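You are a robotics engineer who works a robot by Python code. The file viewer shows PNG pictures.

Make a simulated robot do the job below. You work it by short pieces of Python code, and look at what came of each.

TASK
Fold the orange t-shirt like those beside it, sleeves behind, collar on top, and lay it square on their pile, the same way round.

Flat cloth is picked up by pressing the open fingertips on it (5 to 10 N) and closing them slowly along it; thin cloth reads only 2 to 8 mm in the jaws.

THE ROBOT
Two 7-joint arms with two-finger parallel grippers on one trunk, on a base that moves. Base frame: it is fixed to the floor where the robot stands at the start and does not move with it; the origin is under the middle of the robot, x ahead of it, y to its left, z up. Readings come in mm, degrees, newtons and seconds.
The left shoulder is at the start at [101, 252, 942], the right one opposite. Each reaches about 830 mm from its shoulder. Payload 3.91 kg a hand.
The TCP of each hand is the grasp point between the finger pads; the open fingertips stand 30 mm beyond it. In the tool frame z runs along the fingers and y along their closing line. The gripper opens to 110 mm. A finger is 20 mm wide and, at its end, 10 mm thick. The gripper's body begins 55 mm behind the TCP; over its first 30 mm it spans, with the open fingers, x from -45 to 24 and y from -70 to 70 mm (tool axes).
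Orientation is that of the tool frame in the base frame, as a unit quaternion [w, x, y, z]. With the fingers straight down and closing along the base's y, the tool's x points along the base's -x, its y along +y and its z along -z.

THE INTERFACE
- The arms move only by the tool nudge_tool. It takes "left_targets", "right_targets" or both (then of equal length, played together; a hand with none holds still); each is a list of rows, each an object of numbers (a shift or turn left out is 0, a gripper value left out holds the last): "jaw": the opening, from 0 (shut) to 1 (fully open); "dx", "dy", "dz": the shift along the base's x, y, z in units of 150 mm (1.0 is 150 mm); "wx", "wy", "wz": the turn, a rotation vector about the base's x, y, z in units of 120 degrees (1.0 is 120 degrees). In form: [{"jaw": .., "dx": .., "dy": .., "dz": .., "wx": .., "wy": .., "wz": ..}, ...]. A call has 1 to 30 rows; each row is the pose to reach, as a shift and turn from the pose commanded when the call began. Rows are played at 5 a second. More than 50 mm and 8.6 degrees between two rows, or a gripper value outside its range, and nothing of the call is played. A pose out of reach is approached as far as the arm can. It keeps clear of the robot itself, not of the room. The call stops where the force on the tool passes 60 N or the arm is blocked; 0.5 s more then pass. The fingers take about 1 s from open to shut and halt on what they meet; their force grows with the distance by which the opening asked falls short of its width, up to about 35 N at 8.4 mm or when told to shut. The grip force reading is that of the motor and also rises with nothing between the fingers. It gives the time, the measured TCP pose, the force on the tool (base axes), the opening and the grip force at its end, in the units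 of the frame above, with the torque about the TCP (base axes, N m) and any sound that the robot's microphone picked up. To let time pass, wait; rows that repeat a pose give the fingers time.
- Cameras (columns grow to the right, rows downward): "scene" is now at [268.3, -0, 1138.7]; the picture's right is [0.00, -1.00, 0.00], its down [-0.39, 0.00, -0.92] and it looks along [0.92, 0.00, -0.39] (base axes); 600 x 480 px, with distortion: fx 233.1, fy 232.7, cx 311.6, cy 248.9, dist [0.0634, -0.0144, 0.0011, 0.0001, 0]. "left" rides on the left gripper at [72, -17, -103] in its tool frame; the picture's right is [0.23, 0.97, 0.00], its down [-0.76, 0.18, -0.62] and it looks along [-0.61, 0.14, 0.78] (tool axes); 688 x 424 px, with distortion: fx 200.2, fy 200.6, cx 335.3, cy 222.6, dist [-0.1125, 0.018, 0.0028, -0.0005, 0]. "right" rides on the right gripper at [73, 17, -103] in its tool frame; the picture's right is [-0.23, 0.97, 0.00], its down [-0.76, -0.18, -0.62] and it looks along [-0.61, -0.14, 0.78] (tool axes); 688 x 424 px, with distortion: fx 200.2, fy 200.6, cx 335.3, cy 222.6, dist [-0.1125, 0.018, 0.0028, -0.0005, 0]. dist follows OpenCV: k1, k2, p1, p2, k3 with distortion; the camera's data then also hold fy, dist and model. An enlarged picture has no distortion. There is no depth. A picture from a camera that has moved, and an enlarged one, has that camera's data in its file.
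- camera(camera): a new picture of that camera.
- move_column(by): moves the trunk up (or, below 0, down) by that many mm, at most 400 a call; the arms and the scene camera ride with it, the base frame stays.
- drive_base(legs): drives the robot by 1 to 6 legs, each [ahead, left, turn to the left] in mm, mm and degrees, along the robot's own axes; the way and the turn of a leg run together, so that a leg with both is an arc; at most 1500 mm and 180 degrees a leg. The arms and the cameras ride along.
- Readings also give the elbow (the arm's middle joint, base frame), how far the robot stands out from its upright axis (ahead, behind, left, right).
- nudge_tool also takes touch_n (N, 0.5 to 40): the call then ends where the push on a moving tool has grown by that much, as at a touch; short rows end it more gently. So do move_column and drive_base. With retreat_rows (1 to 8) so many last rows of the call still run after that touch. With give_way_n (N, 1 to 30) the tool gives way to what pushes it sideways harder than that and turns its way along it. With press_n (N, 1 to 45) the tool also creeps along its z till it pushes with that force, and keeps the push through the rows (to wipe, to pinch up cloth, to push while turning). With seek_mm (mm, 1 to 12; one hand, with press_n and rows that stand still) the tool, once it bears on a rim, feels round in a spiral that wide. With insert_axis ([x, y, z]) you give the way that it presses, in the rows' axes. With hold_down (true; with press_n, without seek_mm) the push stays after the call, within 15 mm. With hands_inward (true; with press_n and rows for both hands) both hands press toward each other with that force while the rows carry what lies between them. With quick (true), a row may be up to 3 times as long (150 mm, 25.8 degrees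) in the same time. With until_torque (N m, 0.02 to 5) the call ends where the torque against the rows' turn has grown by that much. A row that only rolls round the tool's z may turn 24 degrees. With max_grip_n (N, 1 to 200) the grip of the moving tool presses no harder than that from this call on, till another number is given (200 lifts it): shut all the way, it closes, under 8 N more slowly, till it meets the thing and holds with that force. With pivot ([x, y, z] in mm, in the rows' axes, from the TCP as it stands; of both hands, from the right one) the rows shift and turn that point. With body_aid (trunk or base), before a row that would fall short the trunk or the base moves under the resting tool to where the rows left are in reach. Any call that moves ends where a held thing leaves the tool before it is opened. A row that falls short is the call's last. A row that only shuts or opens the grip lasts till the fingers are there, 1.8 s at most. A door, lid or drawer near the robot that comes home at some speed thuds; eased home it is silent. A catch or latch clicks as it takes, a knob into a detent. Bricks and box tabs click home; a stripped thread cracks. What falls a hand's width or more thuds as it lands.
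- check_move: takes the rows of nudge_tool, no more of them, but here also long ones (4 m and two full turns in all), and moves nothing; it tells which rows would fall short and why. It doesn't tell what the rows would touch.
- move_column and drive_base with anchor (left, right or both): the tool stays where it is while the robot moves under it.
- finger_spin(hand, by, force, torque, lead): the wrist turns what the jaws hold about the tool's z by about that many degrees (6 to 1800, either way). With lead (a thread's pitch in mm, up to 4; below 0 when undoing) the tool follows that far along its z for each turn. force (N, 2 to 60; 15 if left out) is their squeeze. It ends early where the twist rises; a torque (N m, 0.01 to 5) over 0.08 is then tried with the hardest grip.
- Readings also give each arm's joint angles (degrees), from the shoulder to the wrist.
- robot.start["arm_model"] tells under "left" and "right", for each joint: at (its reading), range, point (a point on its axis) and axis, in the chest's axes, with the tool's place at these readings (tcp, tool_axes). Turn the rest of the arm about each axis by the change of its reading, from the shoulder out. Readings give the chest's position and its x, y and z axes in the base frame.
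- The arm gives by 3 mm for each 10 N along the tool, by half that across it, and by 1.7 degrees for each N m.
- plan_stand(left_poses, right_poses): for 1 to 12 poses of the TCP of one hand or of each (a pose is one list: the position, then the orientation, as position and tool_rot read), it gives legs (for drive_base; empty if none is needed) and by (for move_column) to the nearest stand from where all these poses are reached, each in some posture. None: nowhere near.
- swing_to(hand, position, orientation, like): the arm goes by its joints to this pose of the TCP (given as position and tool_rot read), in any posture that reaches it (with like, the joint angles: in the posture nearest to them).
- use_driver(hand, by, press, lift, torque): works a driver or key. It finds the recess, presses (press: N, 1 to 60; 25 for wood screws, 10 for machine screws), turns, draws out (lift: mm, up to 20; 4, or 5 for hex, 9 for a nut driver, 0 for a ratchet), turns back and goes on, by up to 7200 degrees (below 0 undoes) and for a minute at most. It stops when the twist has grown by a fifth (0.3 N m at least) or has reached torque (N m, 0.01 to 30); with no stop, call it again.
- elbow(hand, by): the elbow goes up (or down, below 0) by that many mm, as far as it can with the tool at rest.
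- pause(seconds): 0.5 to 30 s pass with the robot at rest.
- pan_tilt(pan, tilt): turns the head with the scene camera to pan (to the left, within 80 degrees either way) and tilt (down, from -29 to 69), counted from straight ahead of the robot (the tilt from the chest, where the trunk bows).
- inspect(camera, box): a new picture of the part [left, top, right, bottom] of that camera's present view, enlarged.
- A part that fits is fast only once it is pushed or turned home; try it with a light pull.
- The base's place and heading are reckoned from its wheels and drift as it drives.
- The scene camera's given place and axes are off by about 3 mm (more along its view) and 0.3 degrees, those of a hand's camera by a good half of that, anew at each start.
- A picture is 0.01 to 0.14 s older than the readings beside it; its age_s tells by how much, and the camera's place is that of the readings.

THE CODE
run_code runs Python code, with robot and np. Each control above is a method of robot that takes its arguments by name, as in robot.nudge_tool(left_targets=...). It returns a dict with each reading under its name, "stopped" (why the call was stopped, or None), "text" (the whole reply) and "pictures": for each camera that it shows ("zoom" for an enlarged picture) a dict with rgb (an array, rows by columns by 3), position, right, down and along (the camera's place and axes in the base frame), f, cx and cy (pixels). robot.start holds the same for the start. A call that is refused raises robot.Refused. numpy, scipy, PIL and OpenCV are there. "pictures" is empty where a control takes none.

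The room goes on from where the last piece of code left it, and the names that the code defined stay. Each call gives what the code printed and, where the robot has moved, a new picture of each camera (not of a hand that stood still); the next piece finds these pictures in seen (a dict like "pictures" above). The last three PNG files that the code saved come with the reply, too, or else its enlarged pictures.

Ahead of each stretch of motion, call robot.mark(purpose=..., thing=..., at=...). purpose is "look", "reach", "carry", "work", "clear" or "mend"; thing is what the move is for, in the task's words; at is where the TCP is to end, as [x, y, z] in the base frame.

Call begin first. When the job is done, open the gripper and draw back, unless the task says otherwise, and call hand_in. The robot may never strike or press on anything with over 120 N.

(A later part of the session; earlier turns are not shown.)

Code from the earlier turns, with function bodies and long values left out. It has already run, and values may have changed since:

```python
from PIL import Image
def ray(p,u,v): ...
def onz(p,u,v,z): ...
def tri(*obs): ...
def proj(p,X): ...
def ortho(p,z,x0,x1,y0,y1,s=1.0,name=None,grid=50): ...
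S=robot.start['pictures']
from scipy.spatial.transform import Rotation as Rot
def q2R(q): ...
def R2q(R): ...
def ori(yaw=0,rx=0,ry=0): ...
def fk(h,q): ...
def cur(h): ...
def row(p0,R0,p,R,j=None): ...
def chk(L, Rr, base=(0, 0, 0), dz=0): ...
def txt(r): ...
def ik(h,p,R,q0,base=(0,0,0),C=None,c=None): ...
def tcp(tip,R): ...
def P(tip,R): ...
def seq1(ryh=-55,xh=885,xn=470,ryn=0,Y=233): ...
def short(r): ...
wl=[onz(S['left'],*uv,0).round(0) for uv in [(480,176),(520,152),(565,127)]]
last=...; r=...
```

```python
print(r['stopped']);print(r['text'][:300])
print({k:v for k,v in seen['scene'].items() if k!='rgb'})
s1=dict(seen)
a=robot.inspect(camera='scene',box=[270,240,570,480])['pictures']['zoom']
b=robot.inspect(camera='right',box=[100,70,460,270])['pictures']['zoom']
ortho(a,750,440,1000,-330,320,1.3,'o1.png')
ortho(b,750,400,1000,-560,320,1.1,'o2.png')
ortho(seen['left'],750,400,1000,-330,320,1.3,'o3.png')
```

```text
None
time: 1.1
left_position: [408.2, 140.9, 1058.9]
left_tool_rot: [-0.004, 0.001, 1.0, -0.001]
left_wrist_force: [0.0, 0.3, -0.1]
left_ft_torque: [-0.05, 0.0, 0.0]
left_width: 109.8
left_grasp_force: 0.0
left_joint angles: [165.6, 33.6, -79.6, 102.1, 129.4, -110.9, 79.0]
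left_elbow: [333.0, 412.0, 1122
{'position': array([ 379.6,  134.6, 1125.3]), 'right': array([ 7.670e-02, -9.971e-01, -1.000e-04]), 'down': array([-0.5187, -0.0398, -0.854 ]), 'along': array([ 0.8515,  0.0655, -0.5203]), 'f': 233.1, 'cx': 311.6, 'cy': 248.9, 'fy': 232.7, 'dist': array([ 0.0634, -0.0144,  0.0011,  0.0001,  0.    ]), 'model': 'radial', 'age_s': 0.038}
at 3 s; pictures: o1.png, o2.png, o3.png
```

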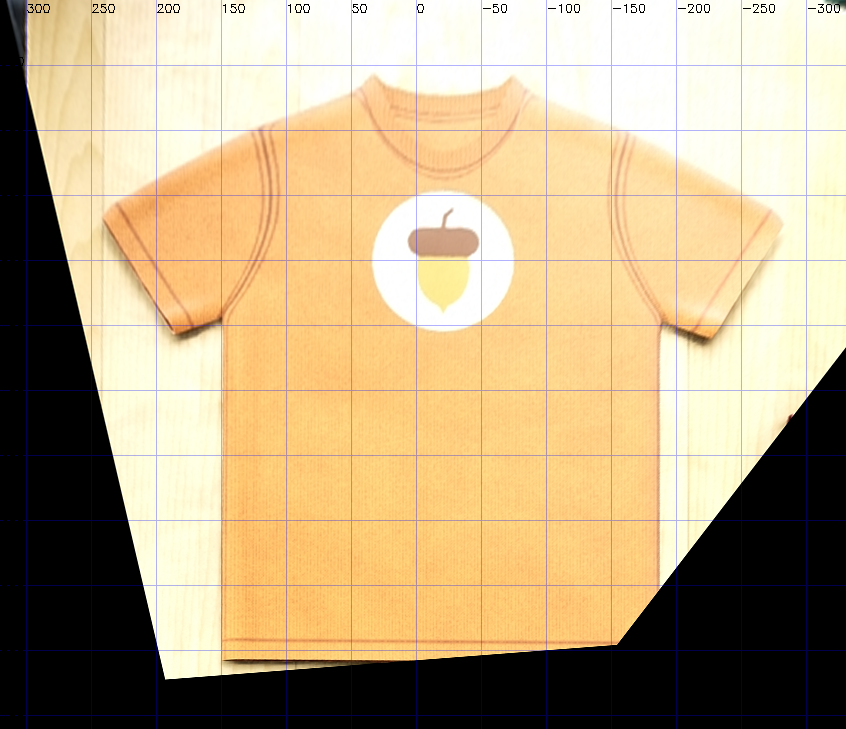

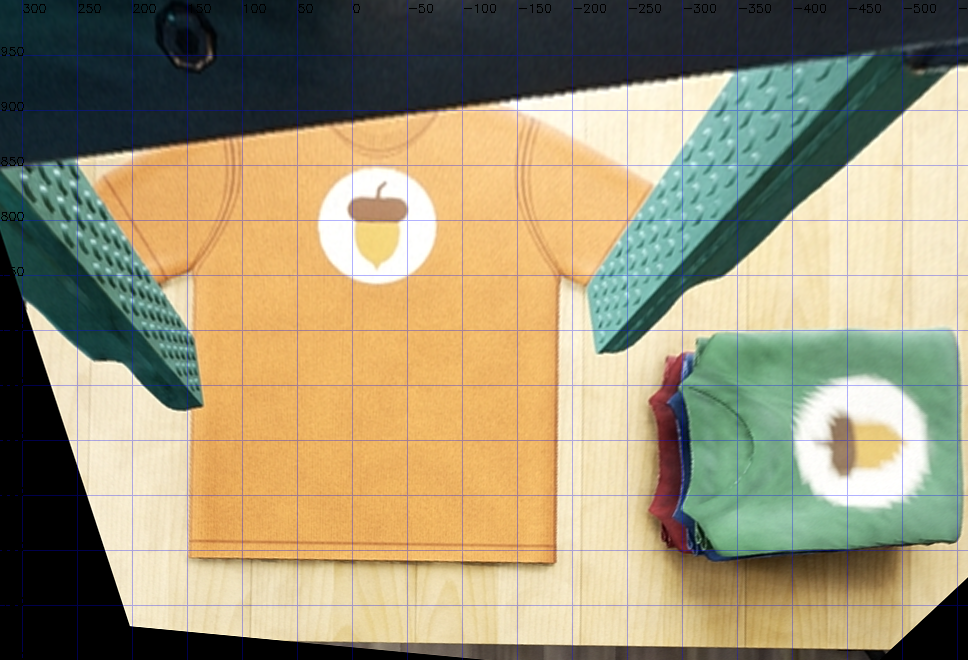

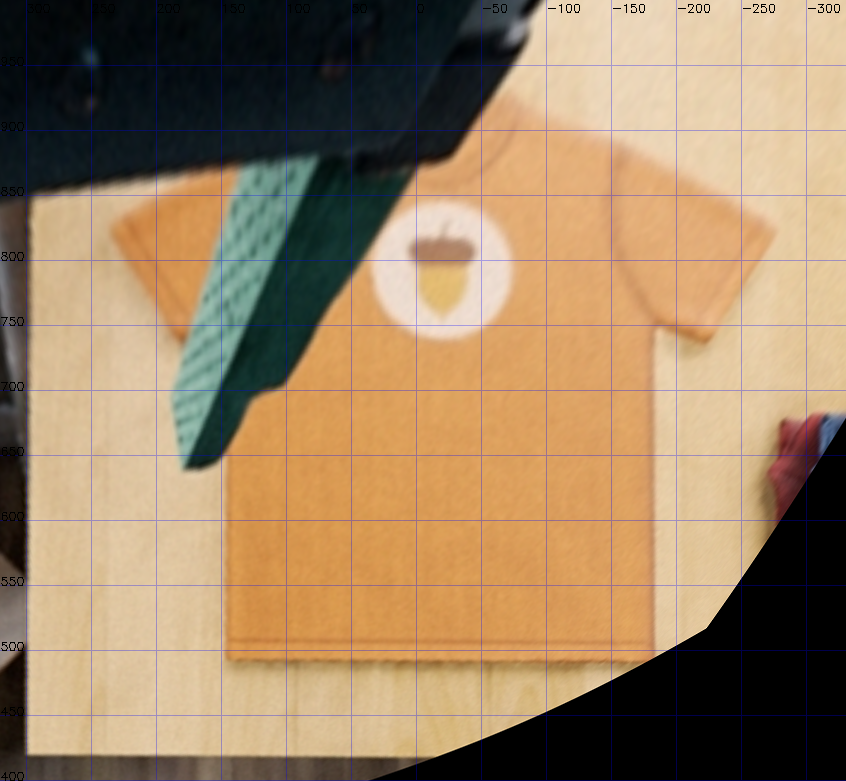

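```python
from scipy.interpolate import PchipInterpolator
CMD={}
def start_pose(h):
    return CMD[h] if h in CMD else cur(h)
def plan(W,step=42,ang=7.5,n=None,ease=True):
    # W: {hand:[(pos,rot,jaw mm),...]}; the same number of waypoints for each hand
    K=len(next(iter(W.values())));pts={}
    for h,w in W.items():
        p0,R0=start_pose(h);j=JAW[h];ps=[p0];rv=[np.zeros(3)];js=[j]
        for x in w:
            ps.append(np.array(x[0],float));rv.append((x[1]*R0.inv()).as_rotvec())
            j=x[2] if len(x)>2 and x[2] is not None else j;js.append(j)
        pts[h]=(np.array(ps),np.array(rv),np.array(js,float))
    seg=np.max([np.maximum(np.linalg.norm(np.diff(p,axis=0),axis=1)/step,np.degrees(np.linalg.norm(np.diff(r_,axis=0),axis=1))/ang) for p,r_,j in pts.values()],axis=0)
    seg=np.maximum(seg,0.3);T=np.r_[0,np.cumsum(seg)]
    N=n or int(np.ceil(T[-1]))+(1 if ease else 0)
    while True:
        w=np.ones(N)
        if ease and N>=4: w[0]=.55;w[-1]=.45
        t=np.cumsum(w)/w.sum()*T[-1];out={};ok=True
        for h,(p,r_,j) in pts.items():
            p0,R0=start_pose(h)
            pp=PchipInterpolator(T,p)(t);rr=PchipInterpolator(T,r_)(t);jj=np.interp(t,T,j)
            Rs=[R0]+[Rot.from_rotvec(x)*R0 for x in rr]
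            if np.linalg.norm(np.diff(np.r_[[p0],pp],axis=0),axis=1).max()>49 or max(np.degrees((Rs[i+1]*Rs[i].inv()).magnitude()) for i in range(N))>8.4: ok=False
            out[h+'_targets']=[row(p0,R0,pp[i],Rs[i+1],jj[i] if np.ptp(j)>0 else None) for i in range(N)]
        if ok: return out
        N+=1
def show(r):
    print('t',r['time'],'stopped:',r['stopped'])
    for h in('left','right'):
        p=np.array(r[h+'_position']);R=q2R(r[h+'_tool_rot'])
        print(h,'tcp',p,'tip',(p+30*R.apply([0,0,1])).round(1),'F',r[h+'_wrist_force'],'w',r[h+'_width'],'g',r[h+'_grasp_force'],'q',np.round(r[h+'_joint angles']))
    known=set(robot.start.keys())
    for k in r:
        if k not in known: print(k,r[k])
def go(W,check=True,**kw):
    global last
    pk={k:kw.pop(k) for k in('step','ang','n','ease') if k in kw}
    rows=plan(W,**pk)
    if check:
        c=robot.check_move(**rows)
        if 'every row is in reach' not in c['text']:
            print('NOT MOVED',c['text']);return None
    last=robot.nudge_tool(**rows,**kw)
    for h,w in W.items():
        for x in w:
            if len(x)>2 and x[2] is not None: JAW[h]=x[2]
    print(len(next(iter(rows.values()))),'rows');show(last);return last
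JAW={'left':110,'right':110}
robot.mark(purpose='reach',thing='orange t-shirt (left hem corner and left sleeve)',at=[510,122,780])
go({'left':[P([510,122,790],ori())+(42,)],'right':[P([680,90,930],ori(ry=-12))+(70,),P([808,200,788],ori(ry=-22))+(42,)]} if False else
   {'left':[P([505,190,900],ori(4))+(70,),P([510,122,790],ori())+(42,)],'right':[P([690,100,920],ori(4,ry=-12))+(70,),P([808,200,788],ori(ry=-22))+(42,)]})
```

```text
12 rows
t 6.0 stopped: None
left tcp [510.1 122.1 819.9] tip [510.  122.1 789.9] F [0.0, 0.0, 0.5] w 41.0 g 0.1 q [144.   8. -92. 110. 104. -86.  93.]
right tcp [797.4 200.4 815.7] tip [808.7 200.4 787.9] F [-0.1, -0.2, -0.3] w 41.0 g 0.0 q [ 139.    2.  -98.   61.  -98.   79. -111.]
left joints allow a turn about the tool's z of [260.0, -90.0]
right joints allow a turn about the tool's z of [290.0, -60.0]
at 6 s; pictures: scene, right, left
```

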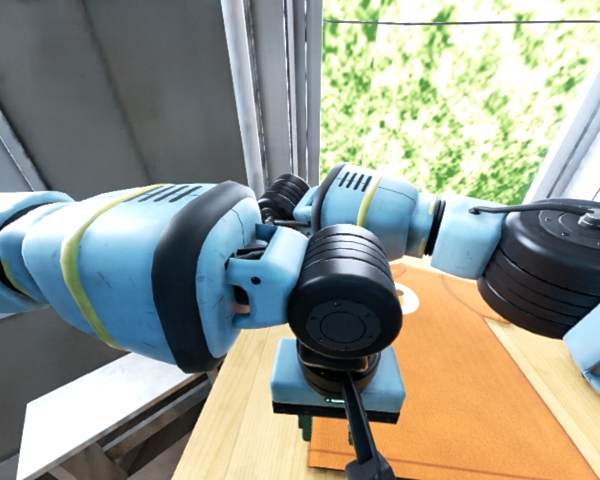

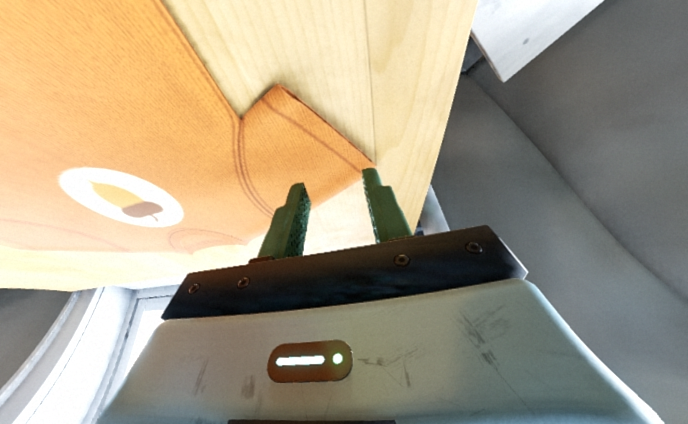

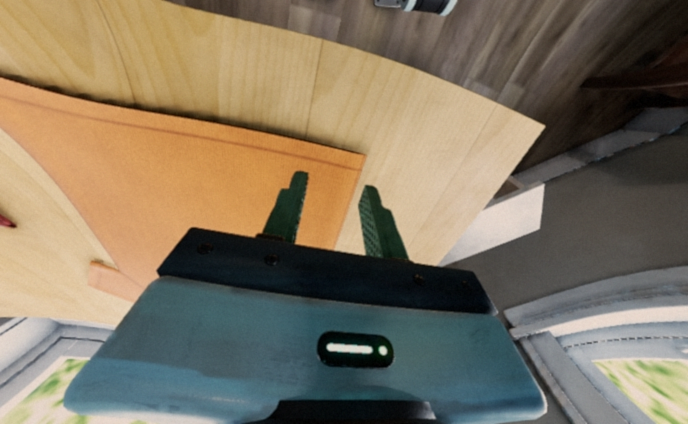

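```python
s2=dict(seen)
a=robot.inspect(camera='left',box=[270,110,430,230])['pictures']['zoom']
b=robot.inspect(camera='right',box=[210,70,420,220])['pictures']['zoom']
zl,zr=a,b
Image.fromarray(a['rgb']).save('a.png');Image.fromarray(b['rgb']).save('b.png')
i1=ortho(a,750,460,560,70,190,4,None,grid=10);i2=ortho(b,752,720,900,130,260,3,None,grid=10)
H=max(i1.shape[0],i2.shape[0]);pad=lambda i:np.pad(i,((0,H-i.shape[0]),(0,5),(0,0)))
Image.fromarray(np.hstack([pad(i1),pad(i2)])).save('o1.png')
```

```text
at 6 s; pictures: a.png, b.png, o1.png
```

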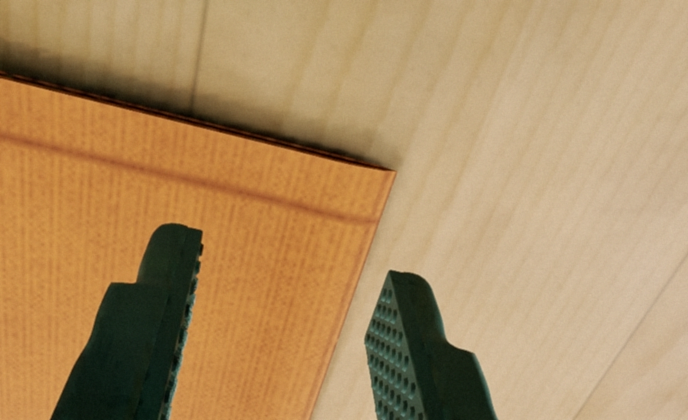

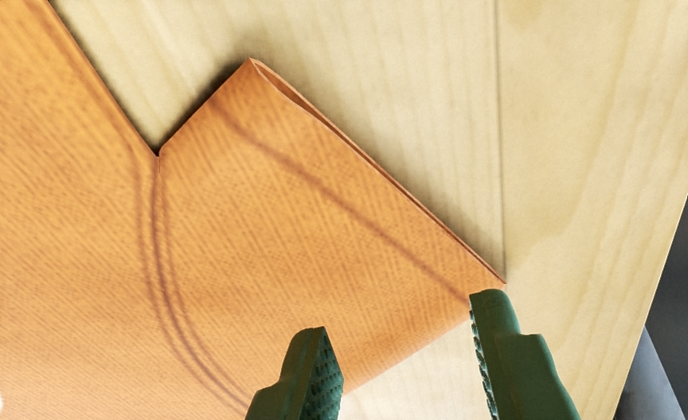

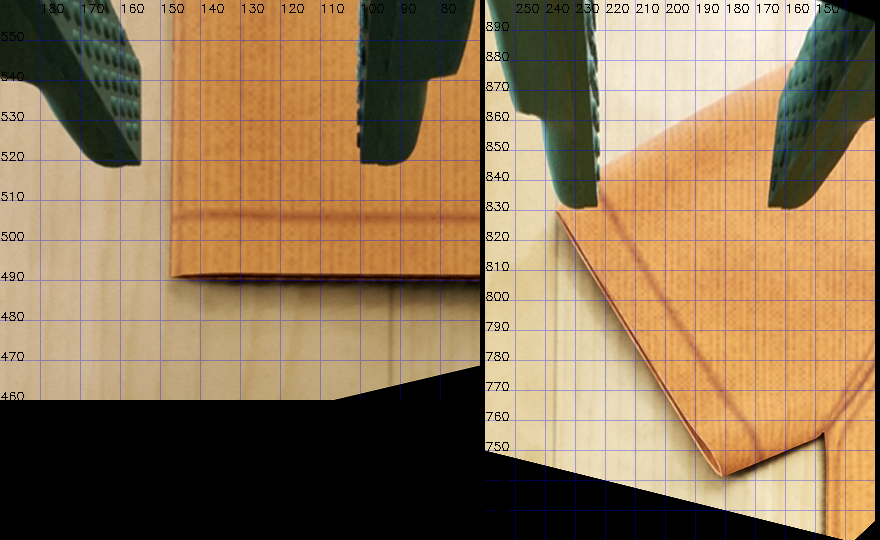

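```python
robot.mark(purpose='reach',thing='orange t-shirt (left hem corner and left sleeve)',at=[507,121,780])
ok=go({'left':[P([507,121.5,757],ori())],'right':[P([826,199,775],ori(ry=-17)),P([832,199,760],ori(ry=-15))]} if False else
      {'left':[P([508,121.5,772],ori()),P([507,121.5,757],ori())],'right':[P([826,199,776],ori(ry=-17)),P([832,199,760],ori(ry=-15))]},n=4)
def pinch(hands,w0,force=7,still=5,shift=None):
    global last
    ws=list(np.linspace(w0,12,int(round((w0-12)/5))+1))[1:]+[6,0,0,0]
    kw={}
    for h in hands:
        rows=[{'dx':0.0} for _ in range(still)]
        for w in ws:
            d=np.zeros(3) if shift is None else np.array(shift[h],float)*(1-w/w0)/150
            rows.append({'jaw':float(w/110),'dx':float(d[0]),'dy':float(d[1]),'dz':float(d[2])})
        kw[h+'_targets']=rows;JAW[h]=0
    last=robot.nudge_tool(**kw,press_n=force);show(last)
if ok and not ok['stopped']:
    pinch(['left','right'],42)
    a=robot.inspect(camera='left',box=[250,110,430,250])['pictures']['zoom']
    b=robot.inspect(camera='right',box=[240,100,440,250])['pictures']['zoom']
```

```text
4 rows
t 7.3 stopped: None
left tcp [507.9 121.7 787. ] tip [508.  121.7 757. ] F [-0.6, -0.1, 0.0] w 41.0 g 0.0 q [142.   8. -95. 112. 100. -82.  95.]
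right tcp [824.1 199.1 789. ] tip [831.9 199.  760. ] F [0.4, 0.0, 0.1] w 41.0 g 0.0 q [ 135.   -5.  -97.   41.  -93.   81. -125.]
left joints allow a turn about the tool's z of [260.0, -90.0]
right joints allow a turn about the tool's z of [300.0, -40.0]
t 13.2 stopped: None
left tcp [507.4 120.9 778.8] tip [507.5 120.7 748.8] F [0.6, -0.7, 6.4] w 3.8 g 35.1 q [141.   8. -95. 112.  99. -82.  95.]
right tcp [826.4 199.  781.2] tip [834.3 199.1 752.2] F [0.1, 0.1, 7.0] w 3.0 g 34.6 q [ 134.   -5.  -97.   41.  -93.   80. -126.]
left_mean force [0.31, -0.73, 6.0]
right_mean force [-0.12, -0.14, 6.18]
left joints allow a turn about the tool's z of [260.0, -90.0]
right joints allow a turn about the tool's z of [300.0, -40.0]
at 13 s; pictures: scene, right, left, 062_zoom.png, 063_zoom.png
```

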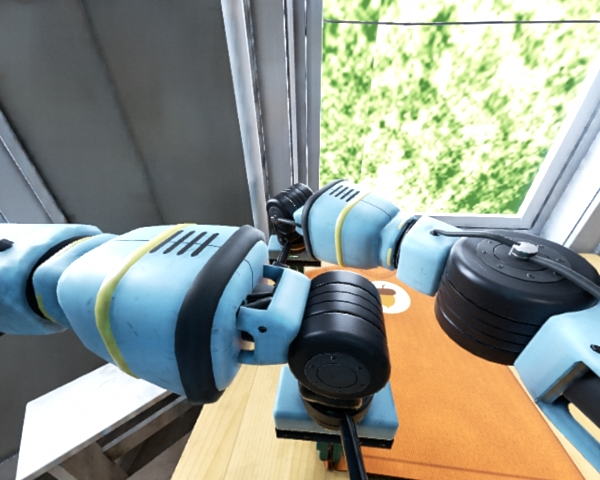

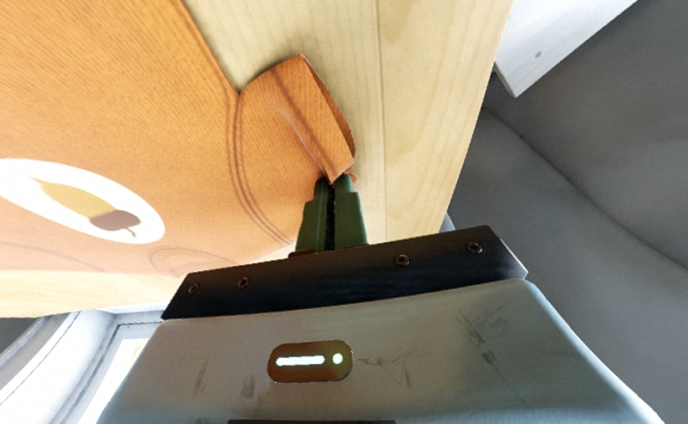

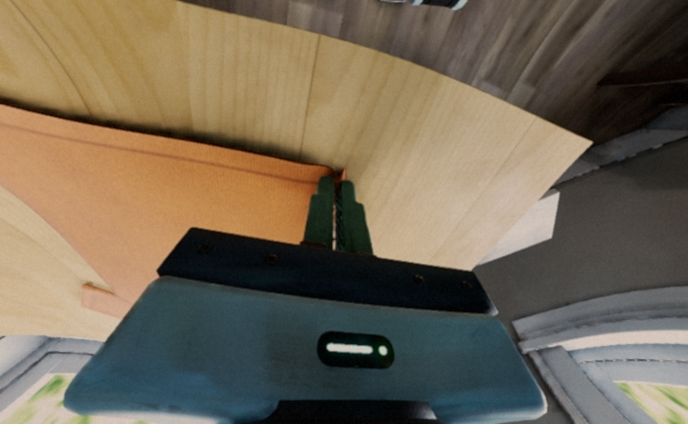

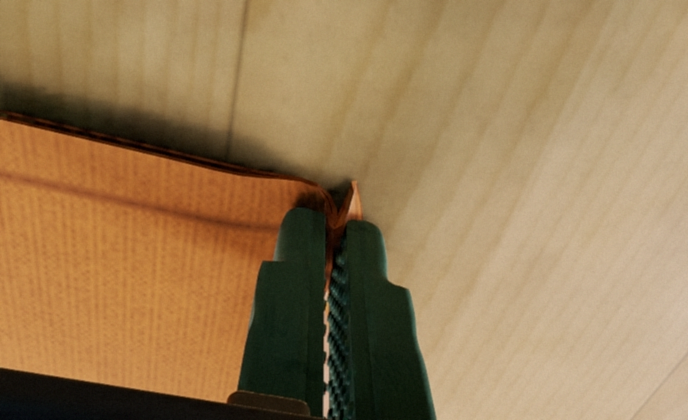

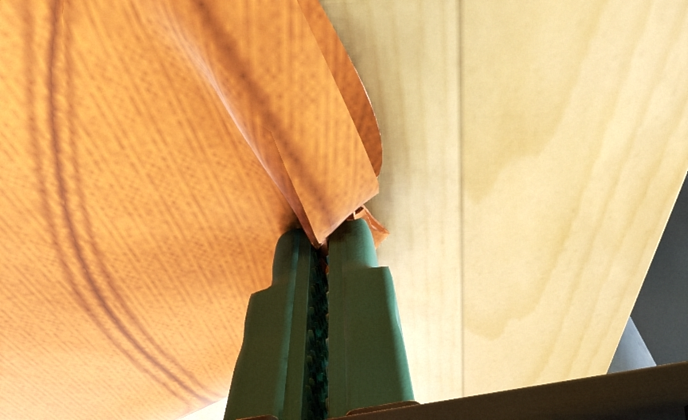

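```python
def pair(Lt,psi,phi,ryL,ryR,ds=324,dt=77):
    v=Rot.from_euler('z',psi,degrees=True).apply([ds,dt*np.cos(np.radians(phi)),dt*np.sin(np.radians(phi))])
    return P(Lt,ori(psi,ry=ryL)),P(np.array(Lt)+v,ori(psi,ry=ryR))
ws=[pair([510,118,780],-1,15,0,-17),pair([535,118,840],-9,42,-6,-25),pair([580,138,905],-24,62,-14,-32),pair([645,170,975],-43,77,-24,-38),pair([715,200,1040],-60,86,-34,-44),pair([795,222,1105],-77,90,-45,-50),pair([875,233,1155],-90,90,-55,-55)]
W={'left':[w[0] for w in ws],'right':[w[1] for w in ws]}
robot.mark(purpose='work',thing='orange t-shirt (turn it face down)',at=[float(x) for x in W['right'][-1][0]])
go(W,step=32,ang=6)
```

```text
23 rows
t 18.6 stopped: None
left tcp [ 849.9  234.3 1168.6] tip [ 874.6  234.4 1151.5] F [-1.3, 0.4, -2.2] w 3.8 g 35.6 q [158.  -2. -75.  37.  68. -75. -58.]
right tcp [ 850.9  -90.5 1244.7] tip [ 875.5  -90.4 1227.5] F [0.3, 0.6, -1.0] w 3.0 g 35.3 q [ 164.   25.  -70.   50. -117.   89.  -63.]
left joints allow a turn about the tool's z of [110.0, -230.0]
right joints allow a turn about the tool's z of [250.0, -110.0]
at 19 s; pictures: scene, right, left
```

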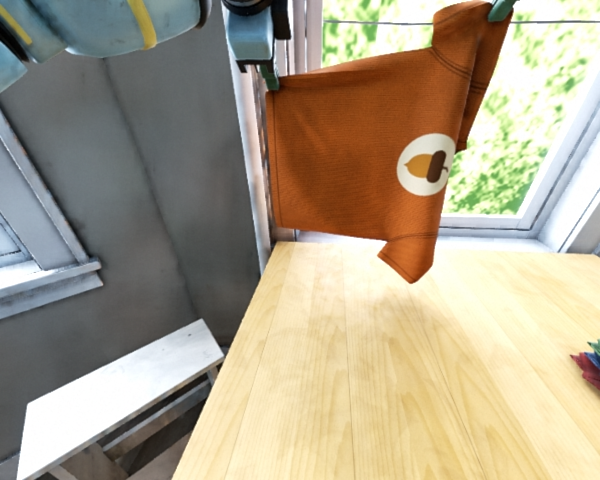

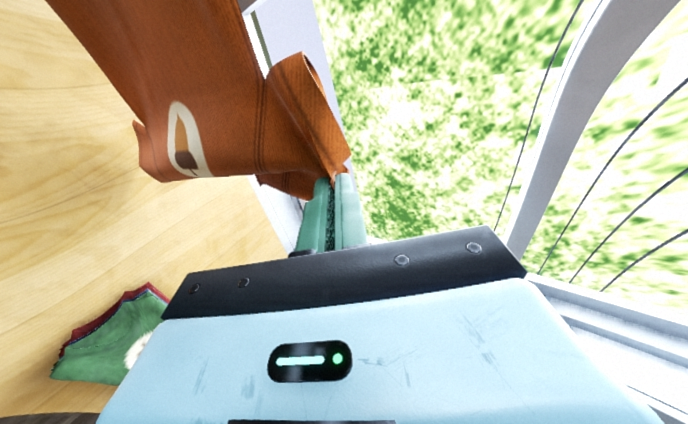

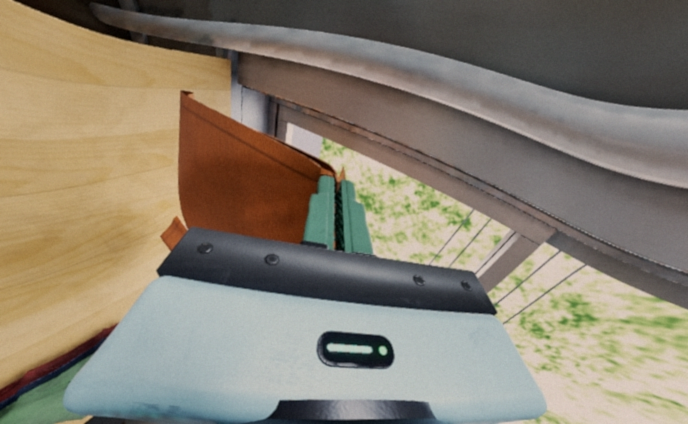

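```python
s3=dict(seen)
a=robot.inspect(camera='scene',box=[230,0,560,300])['pictures']['zoom']
b=robot.inspect(camera='right',box=[70,0,400,240])['pictures']['zoom']
c=robot.inspect(camera='left',box=[130,70,400,270])['pictures']['zoom']
```

```text
at 21 s; pictures: 068_zoom.png, 069_zoom.png, 070_zoom.png
```

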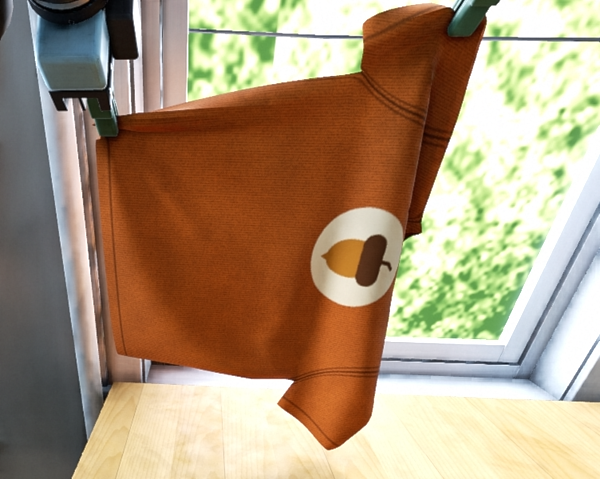

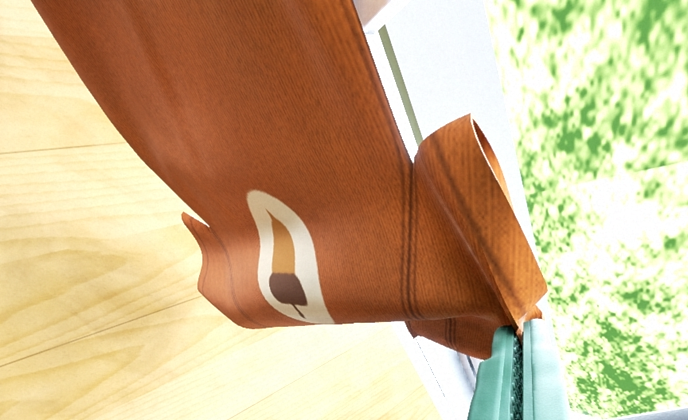

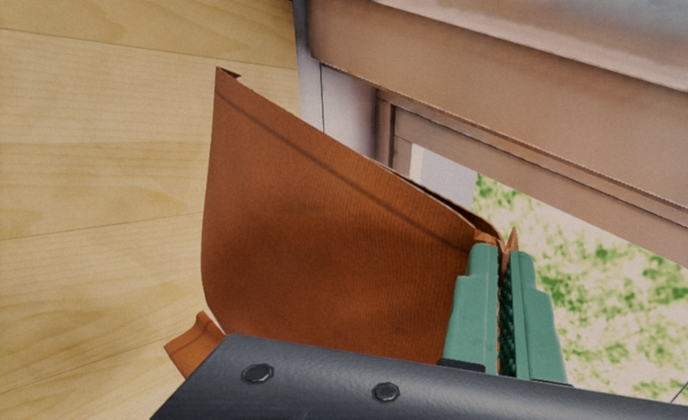

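```python
print('cuff top',tri((a,332,450),(b,198,289)),tri((a,332,450),(b,198,289),(c,164,347)))
print('cuff low',tri((a,278,402),(b,182,213)),tri((a,278,402),(b,182,213),(c,202,311)))
print('hem low',tri((a,116,353),(c,217,68)))
print('armpit top',tri((a,362,72),(b,414,163)))
print('logo bottom',tri((a,310,257),(b,253,190)))
print('acorn stem',tri((a,391,269),(b,303,318)))
print('shoulder top',tri((a,445,146),(b,455,349)))
print('collar',tri((a,421,232),(b,413,336)))
```

```text
cuff top (array([829.6, -56.2, 770.3]), [np.float64(5.9), np.float64(5.9)]) (array([829.7, -56.2, 770.1]), [np.float64(5.9), np.float64(5.8), np.float64(0.2)])
cuff low (array([861.5,  17.2, 826.2]), [np.float64(0.4), np.float64(0.4)]) (array([861.2,  17.4, 826.1]), [np.float64(0.5), np.float64(0.5), np.float64(0.6)])
hem low (array([899. , 253. , 879.3]), [np.float64(4.0), np.float64(4.0)])
armpit top (array([ 872.8,  -11.2, 1197.1]), [np.float64(0.8), np.float64(0.8)])
logo bottom (array([ 870.1,    6.4, 1025.7]), [np.float64(0.1), np.float64(0.1)])
acorn stem (array([ 848.5,  -79.7, 1018.4]), [np.float64(0.7), np.float64(0.7)])
shoulder top (array([ 896.1, -121. , 1137.2]), [np.float64(0.4), np.float64(0.4)])
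collar (array([ 914.6, -132. , 1048.2]), [np.float64(1.6), np.float64(1.6)])
at 21 s; pictures: none, as the robot has not moved
```

```python
def direct(W,check=True,**kw):
    global last
    rows={}
    for h,w in W.items():
        p0,R0=start_pose(h);rows[h+'_targets']=[row(p0,R0,x[0],x[1],x[2] if len(x)>2 else None) for x in w]
    if check:
        c=robot.check_move(**rows)
        if 'every row is in reach' not in c['text']:
            print('NOT MOVED',c['text']);return None
    last=robot.nudge_tool(**rows,**kw)
    for h,w in W.items():
        for x in w:
            if len(x)>2 and x[2] is not None: JAW[h]=x[2]
    show(last);return last
xr=[898,922,934,916,878,839,801,763,726,690,657,635]
zr=[1227,1226,1219,1197,1174,1151,1125,1097,1068,1038,1008,987]
xl=[885,895,900,890,862,830,797,763,726,690,657,635]
ryr=[-62,-69,-75,-71,-64,-57,-50,-43,-36,-30,-25,-21]
ryl=[-60,-65,-69,-67,-62,-56,-50,-43,-36,-30,-25,-21]
W={'left':[P([a_,234,z-77],ori(-90,ry=r_)) for a_,z,r_ in zip(xl,zr,ryl)],'right':[P([a_,-89,z],ori(-90,ry=r_)) for a_,z,r_ in zip(xr,zr,ryr)]}
print([np.linalg.norm(np.diff([x[0] for x in W[h]],axis=0),axis=1).max() for h in W])
robot.mark(purpose='work',thing='orange t-shirt (lay it face down)',at=[float(x) for x in W['right'][-1][0]])
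direct(W)
```

```text
[np.float64(43.74504893640285), np.float64(43.74504893640271)]
t 23.8 stopped: None
left tcp [625.4 233.8 937.8] tip [636.2 233.9 909.8] F [-0.1, -0.3, -0.8] w 3.4 g 34.9 q [145.  24. -78. 106.  89. -98. -17.]
right tcp [ 624.2  -89.4 1014.5] tip [634.9 -89.4 986.5] F [0.0, 0.0, -0.5] w 2.7 g 35.0 q [152.  53. -70. 115. -81. 112. -19.]
left joints allow a turn about the tool's z of [150.0, -190.0]
right joints allow a turn about the tool's z of [190.0, -150.0]
at 24 s; pictures: scene, right, left
```

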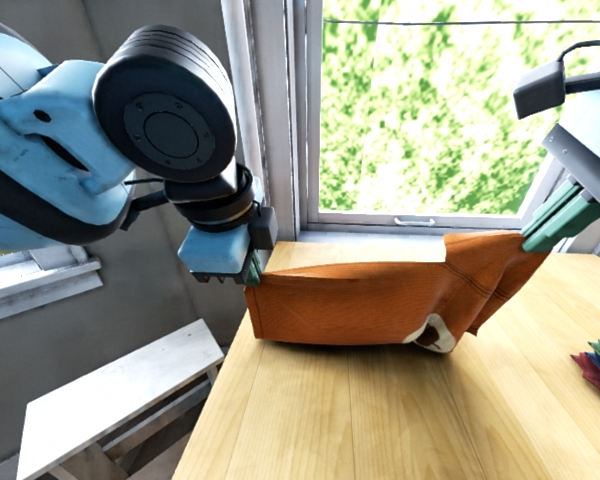

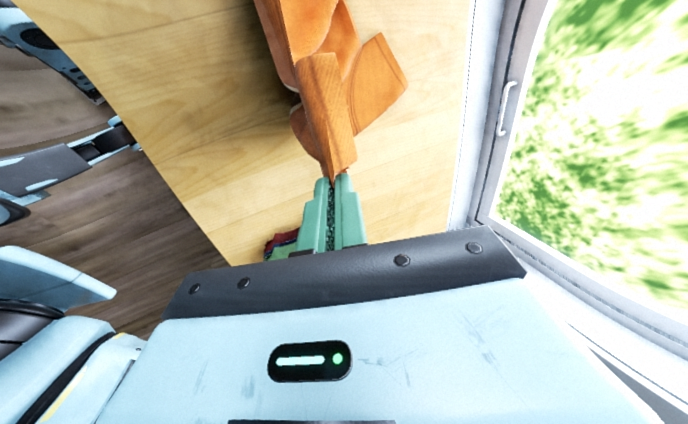

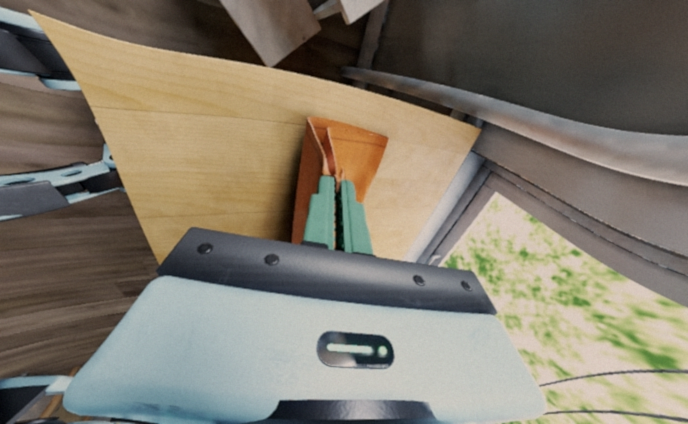

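```python
s4=dict(seen)
a=robot.inspect(camera='scene',box=[230,200,560,400])['pictures']['zoom']
b=robot.inspect(camera='right',box=[220,0,460,220])['pictures']['zoom']
c=robot.inspect(camera='left',box=[250,95,430,235])['pictures']['zoom']
R_=seen['right'];L_=seen['left']
for n,uv in [('cuff lo',(381,33)),('cuff hi',(408,86)),('shoulder',(357,135))]: print(n,onz(R_,*uv,752).round(0))
for n,uv in [('hem far',(388,137)),('hem near',(308,118))]: print(n,onz(L_,*uv,752).round(0))
```

```text
cuff lo [837.  26. 752.]
cuff hi [884. -66. 752.]
shoulder [ 762. -127.  752.]
hem far [790. 241. 752.]
hem near [653. 250. 752.]
at 25 s; pictures: 074_zoom.png, 075_zoom.png, 076_zoom.png
```

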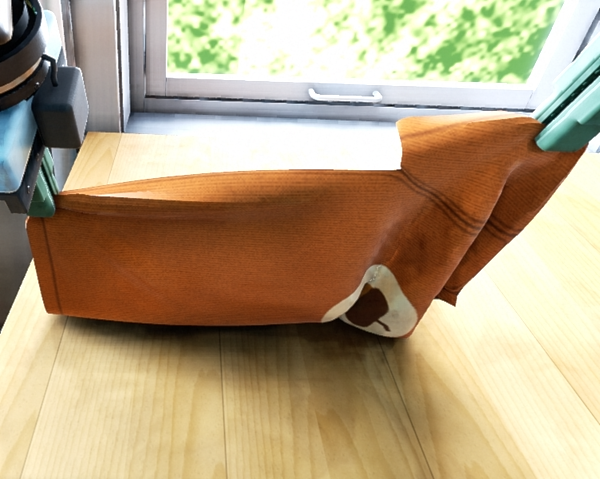

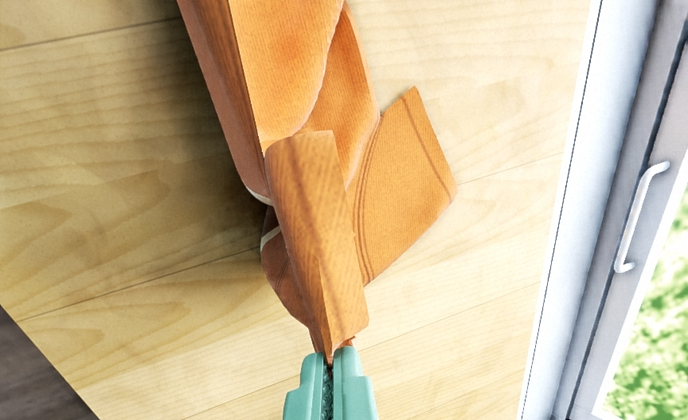

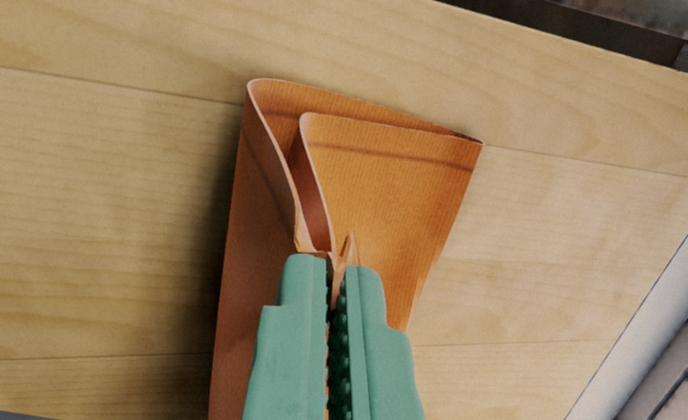

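```python
W={'left':[P([580,234,888],ori(-90,ry=-10)),P([520,234,851],ori(-90,ry=2))],
   'right':[P([562,-90,963],ori(-90,ry=-8)),P([486,-90,923],ori(-90,ry=8))]}
robot.mark(purpose='work',thing='orange t-shirt (lay it face down)',at=[float(x) for x in W['right'][-1][0]])
go(W,step=28,ang=6)
```

```text
7 rows
t 26.7 stopped: None
left tcp [520.2 233.8 881.1] tip [519.1 233.7 851.1] F [0.2, 0.1, 0.2] w 3.4 g 34.8 q [142.  27. -80. 116. 109. -99.  -6.]
right tcp [490.5 -90.2 953.6] tip [486.2 -90.1 923.9] F [0.0, 0.5, -0.3] w 2.7 g 34.7 q [148.  58. -70. 128. -49. 111.  -0.]
left joints allow a turn about the tool's z of [170.0, -190.0]
right joints allow a turn about the tool's z of [180.0, -170.0]
at 27 s; pictures: scene, right, left
```

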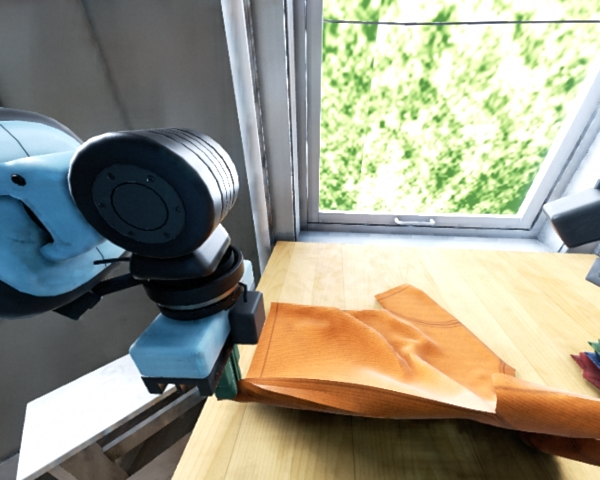

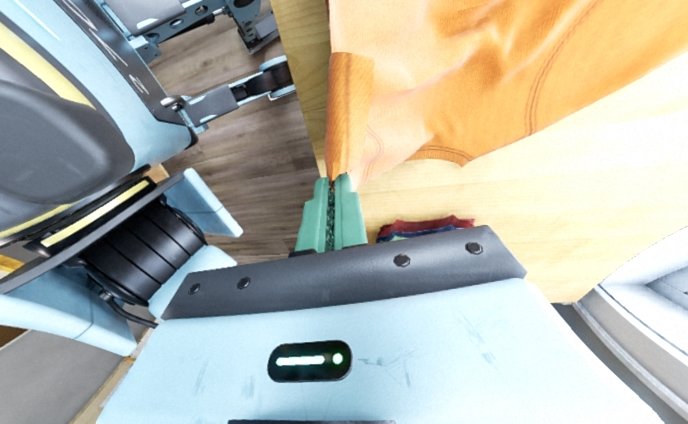

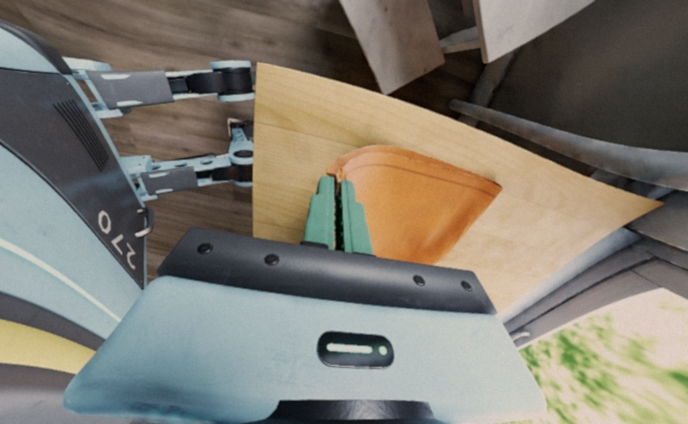

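```python
s5=dict(seen)
robot.mark(purpose='look',thing='orange t-shirt',at=[float(x) for x in last['right_position']])
r=robot.pan_tilt(pan=-20,tilt=52);print(r['head pan, tilt']);last=r
a=robot.camera(camera='scene')['pictures']['scene']
i1=ortho(a,752,400,950,-330,320,1.3,'o1.png')
i2=ortho(s5['right'],752,400,950,-330,320,1.3,'o2.png')
i3=ortho(s5['left'],752,400,950,-330,320,1.3,'o3.png')
```

```text
[-19.9, 52.0]
at 28 s; pictures: scene, o1.png, o2.png, o3.png
```

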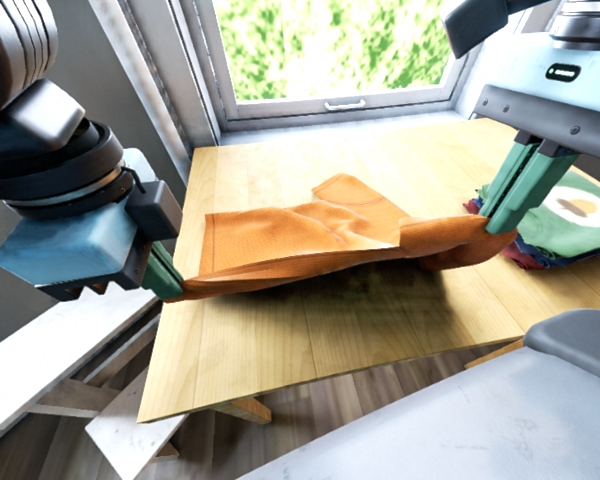

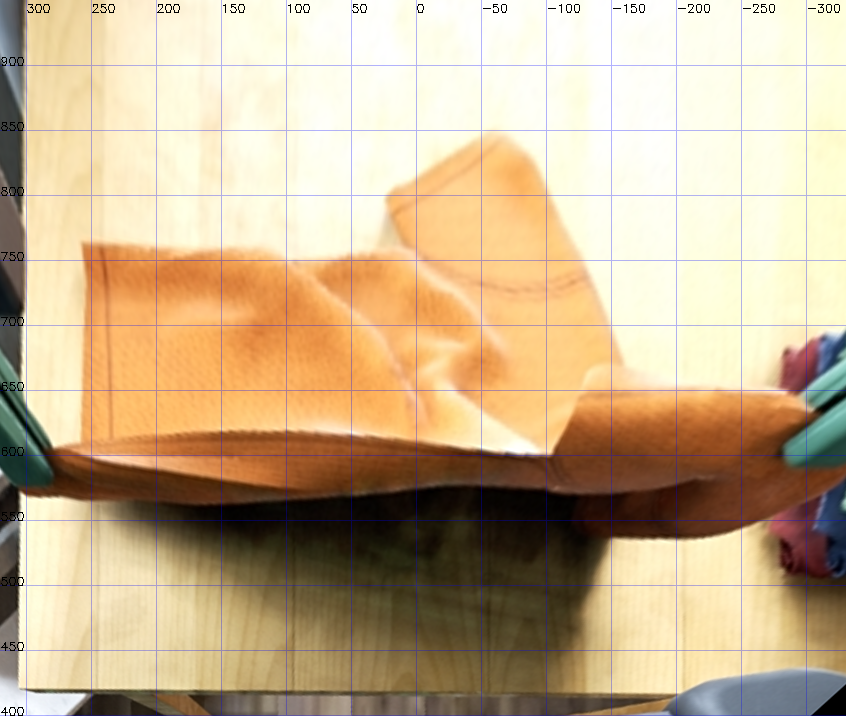

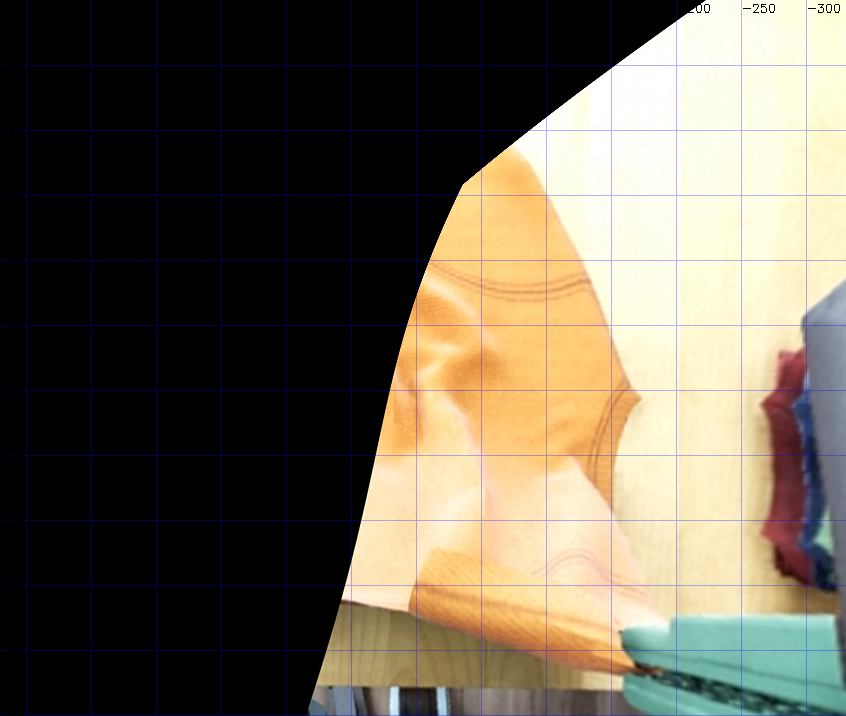

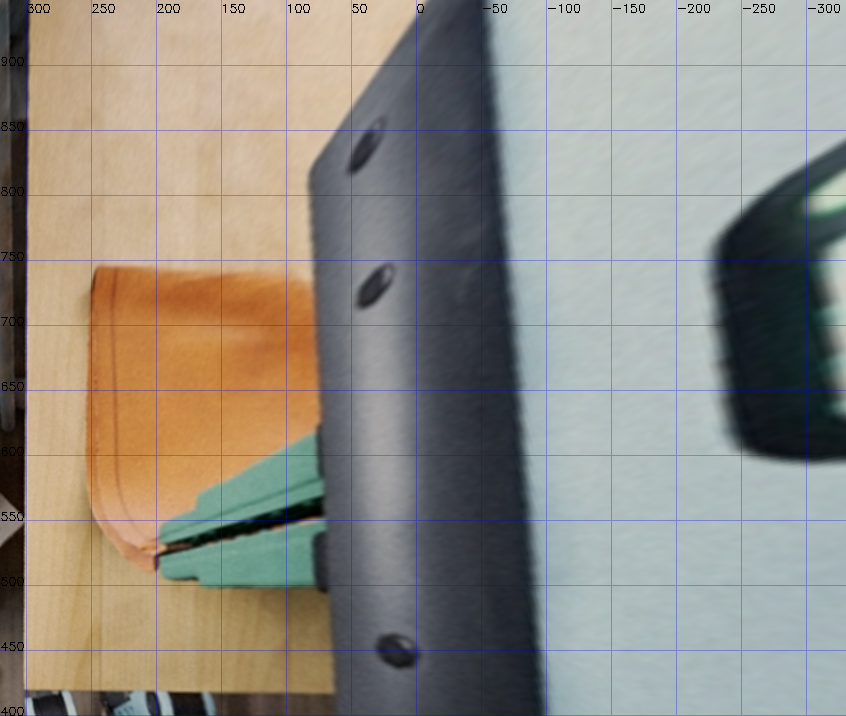

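```python
a=robot.inspect(camera='scene',box=[290,150,550,320])['pictures']['zoom']
b=robot.inspect(camera='right',box=[290,0,600,230])['pictures']['zoom']
c=robot.inspect(camera='left',box=[290,120,520,280])['pictures']['zoom']
```

```text
at 28 s; pictures: 083_zoom.png, 084_zoom.png, 085_zoom.png
```

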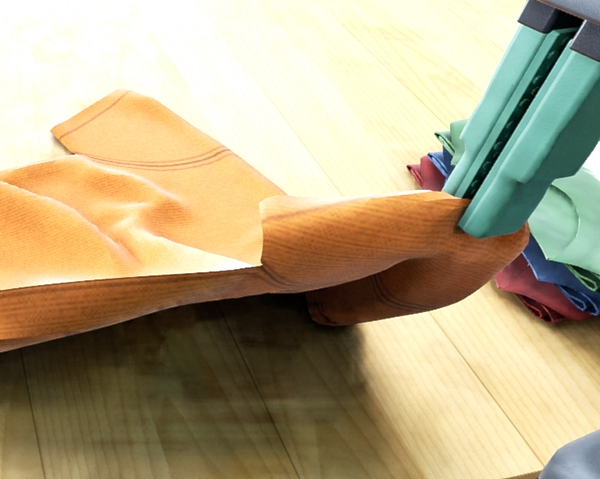

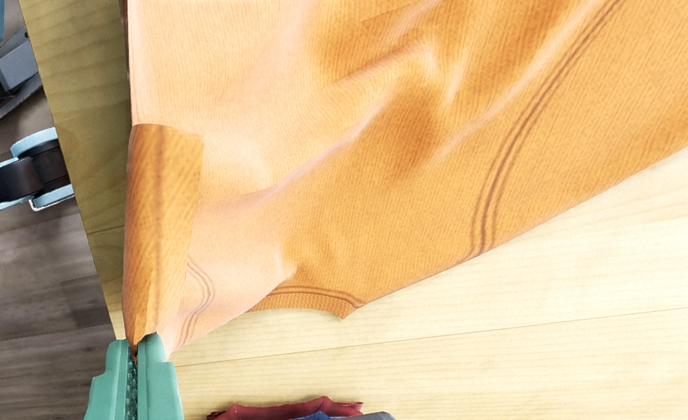

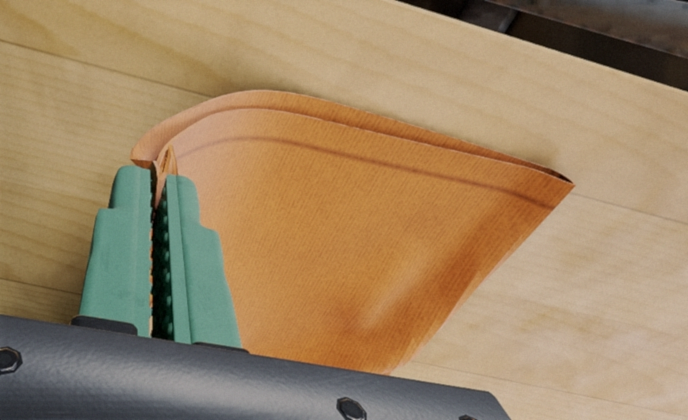

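```python
W={'left':[P([500,234,812],ori(-90,ry=8)),P([482,234,776],ori(-90,ry=12))],
   'right':[P([450,-91,872],ori(-90,ry=22)),P([416,-92,818],ori(-90,ry=34))]}
robot.mark(purpose='work',thing='orange t-shirt (lay it face down)',at=[float(x) for x in W['right'][-1][0]])
go(W,step=24,ang=6)
```

```text
7 rows
t 29.9 stopped: None
left tcp [487.9 233.8 804.5] tip [481.7 233.9 775.2] F [0.1, -1.0, 0.4] w 3.4 g 35.4 q [133.  27. -86. 120. 108. -95.  -5.]
right tcp [432.1 -92.6 842.7] tip [415.3 -92.4 817.8] F [0.1, 0.8, 0.0] w 2.7 g 34.8 q [130.  64. -79. 136. -46. 101.  -3.]
left joints allow a turn about the tool's z of [170.0, -190.0]
right joints allow a turn about the tool's z of [190.0, -180.0]
at 30 s; pictures: scene, right, left
```

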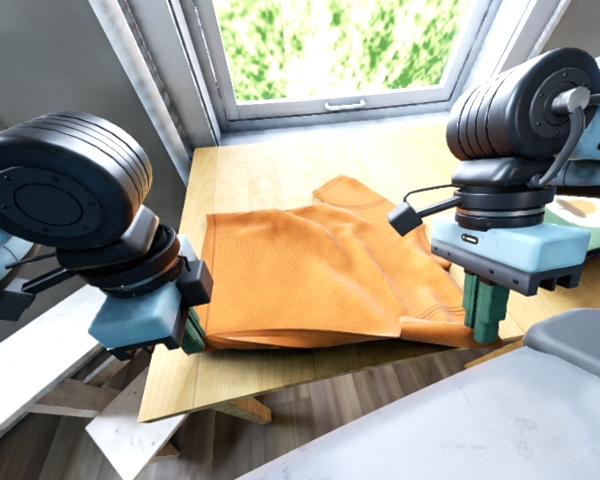

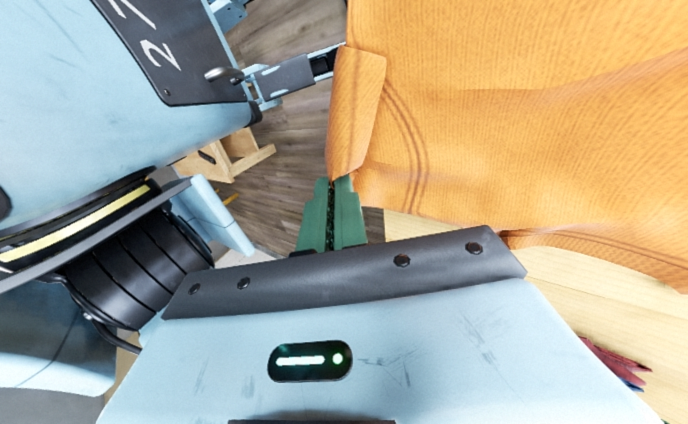

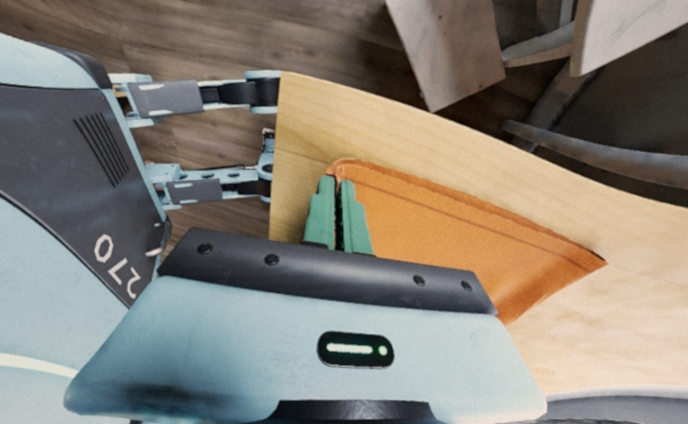

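```python
s6=dict(seen)
a=robot.inspect(camera='scene',box=[170,150,520,380])['pictures']['zoom']
i1=ortho(a,752,380,900,-260,310,1.5,'o1.png')
i2=ortho(s6['right'],752,380,900,-330,150,1.5,'o2.png')
i3=ortho(s6['left'],752,400,820,50,310,2,'o3.png')
```

```text
at 30 s; pictures: o1.png, o2.png, o3.png
```

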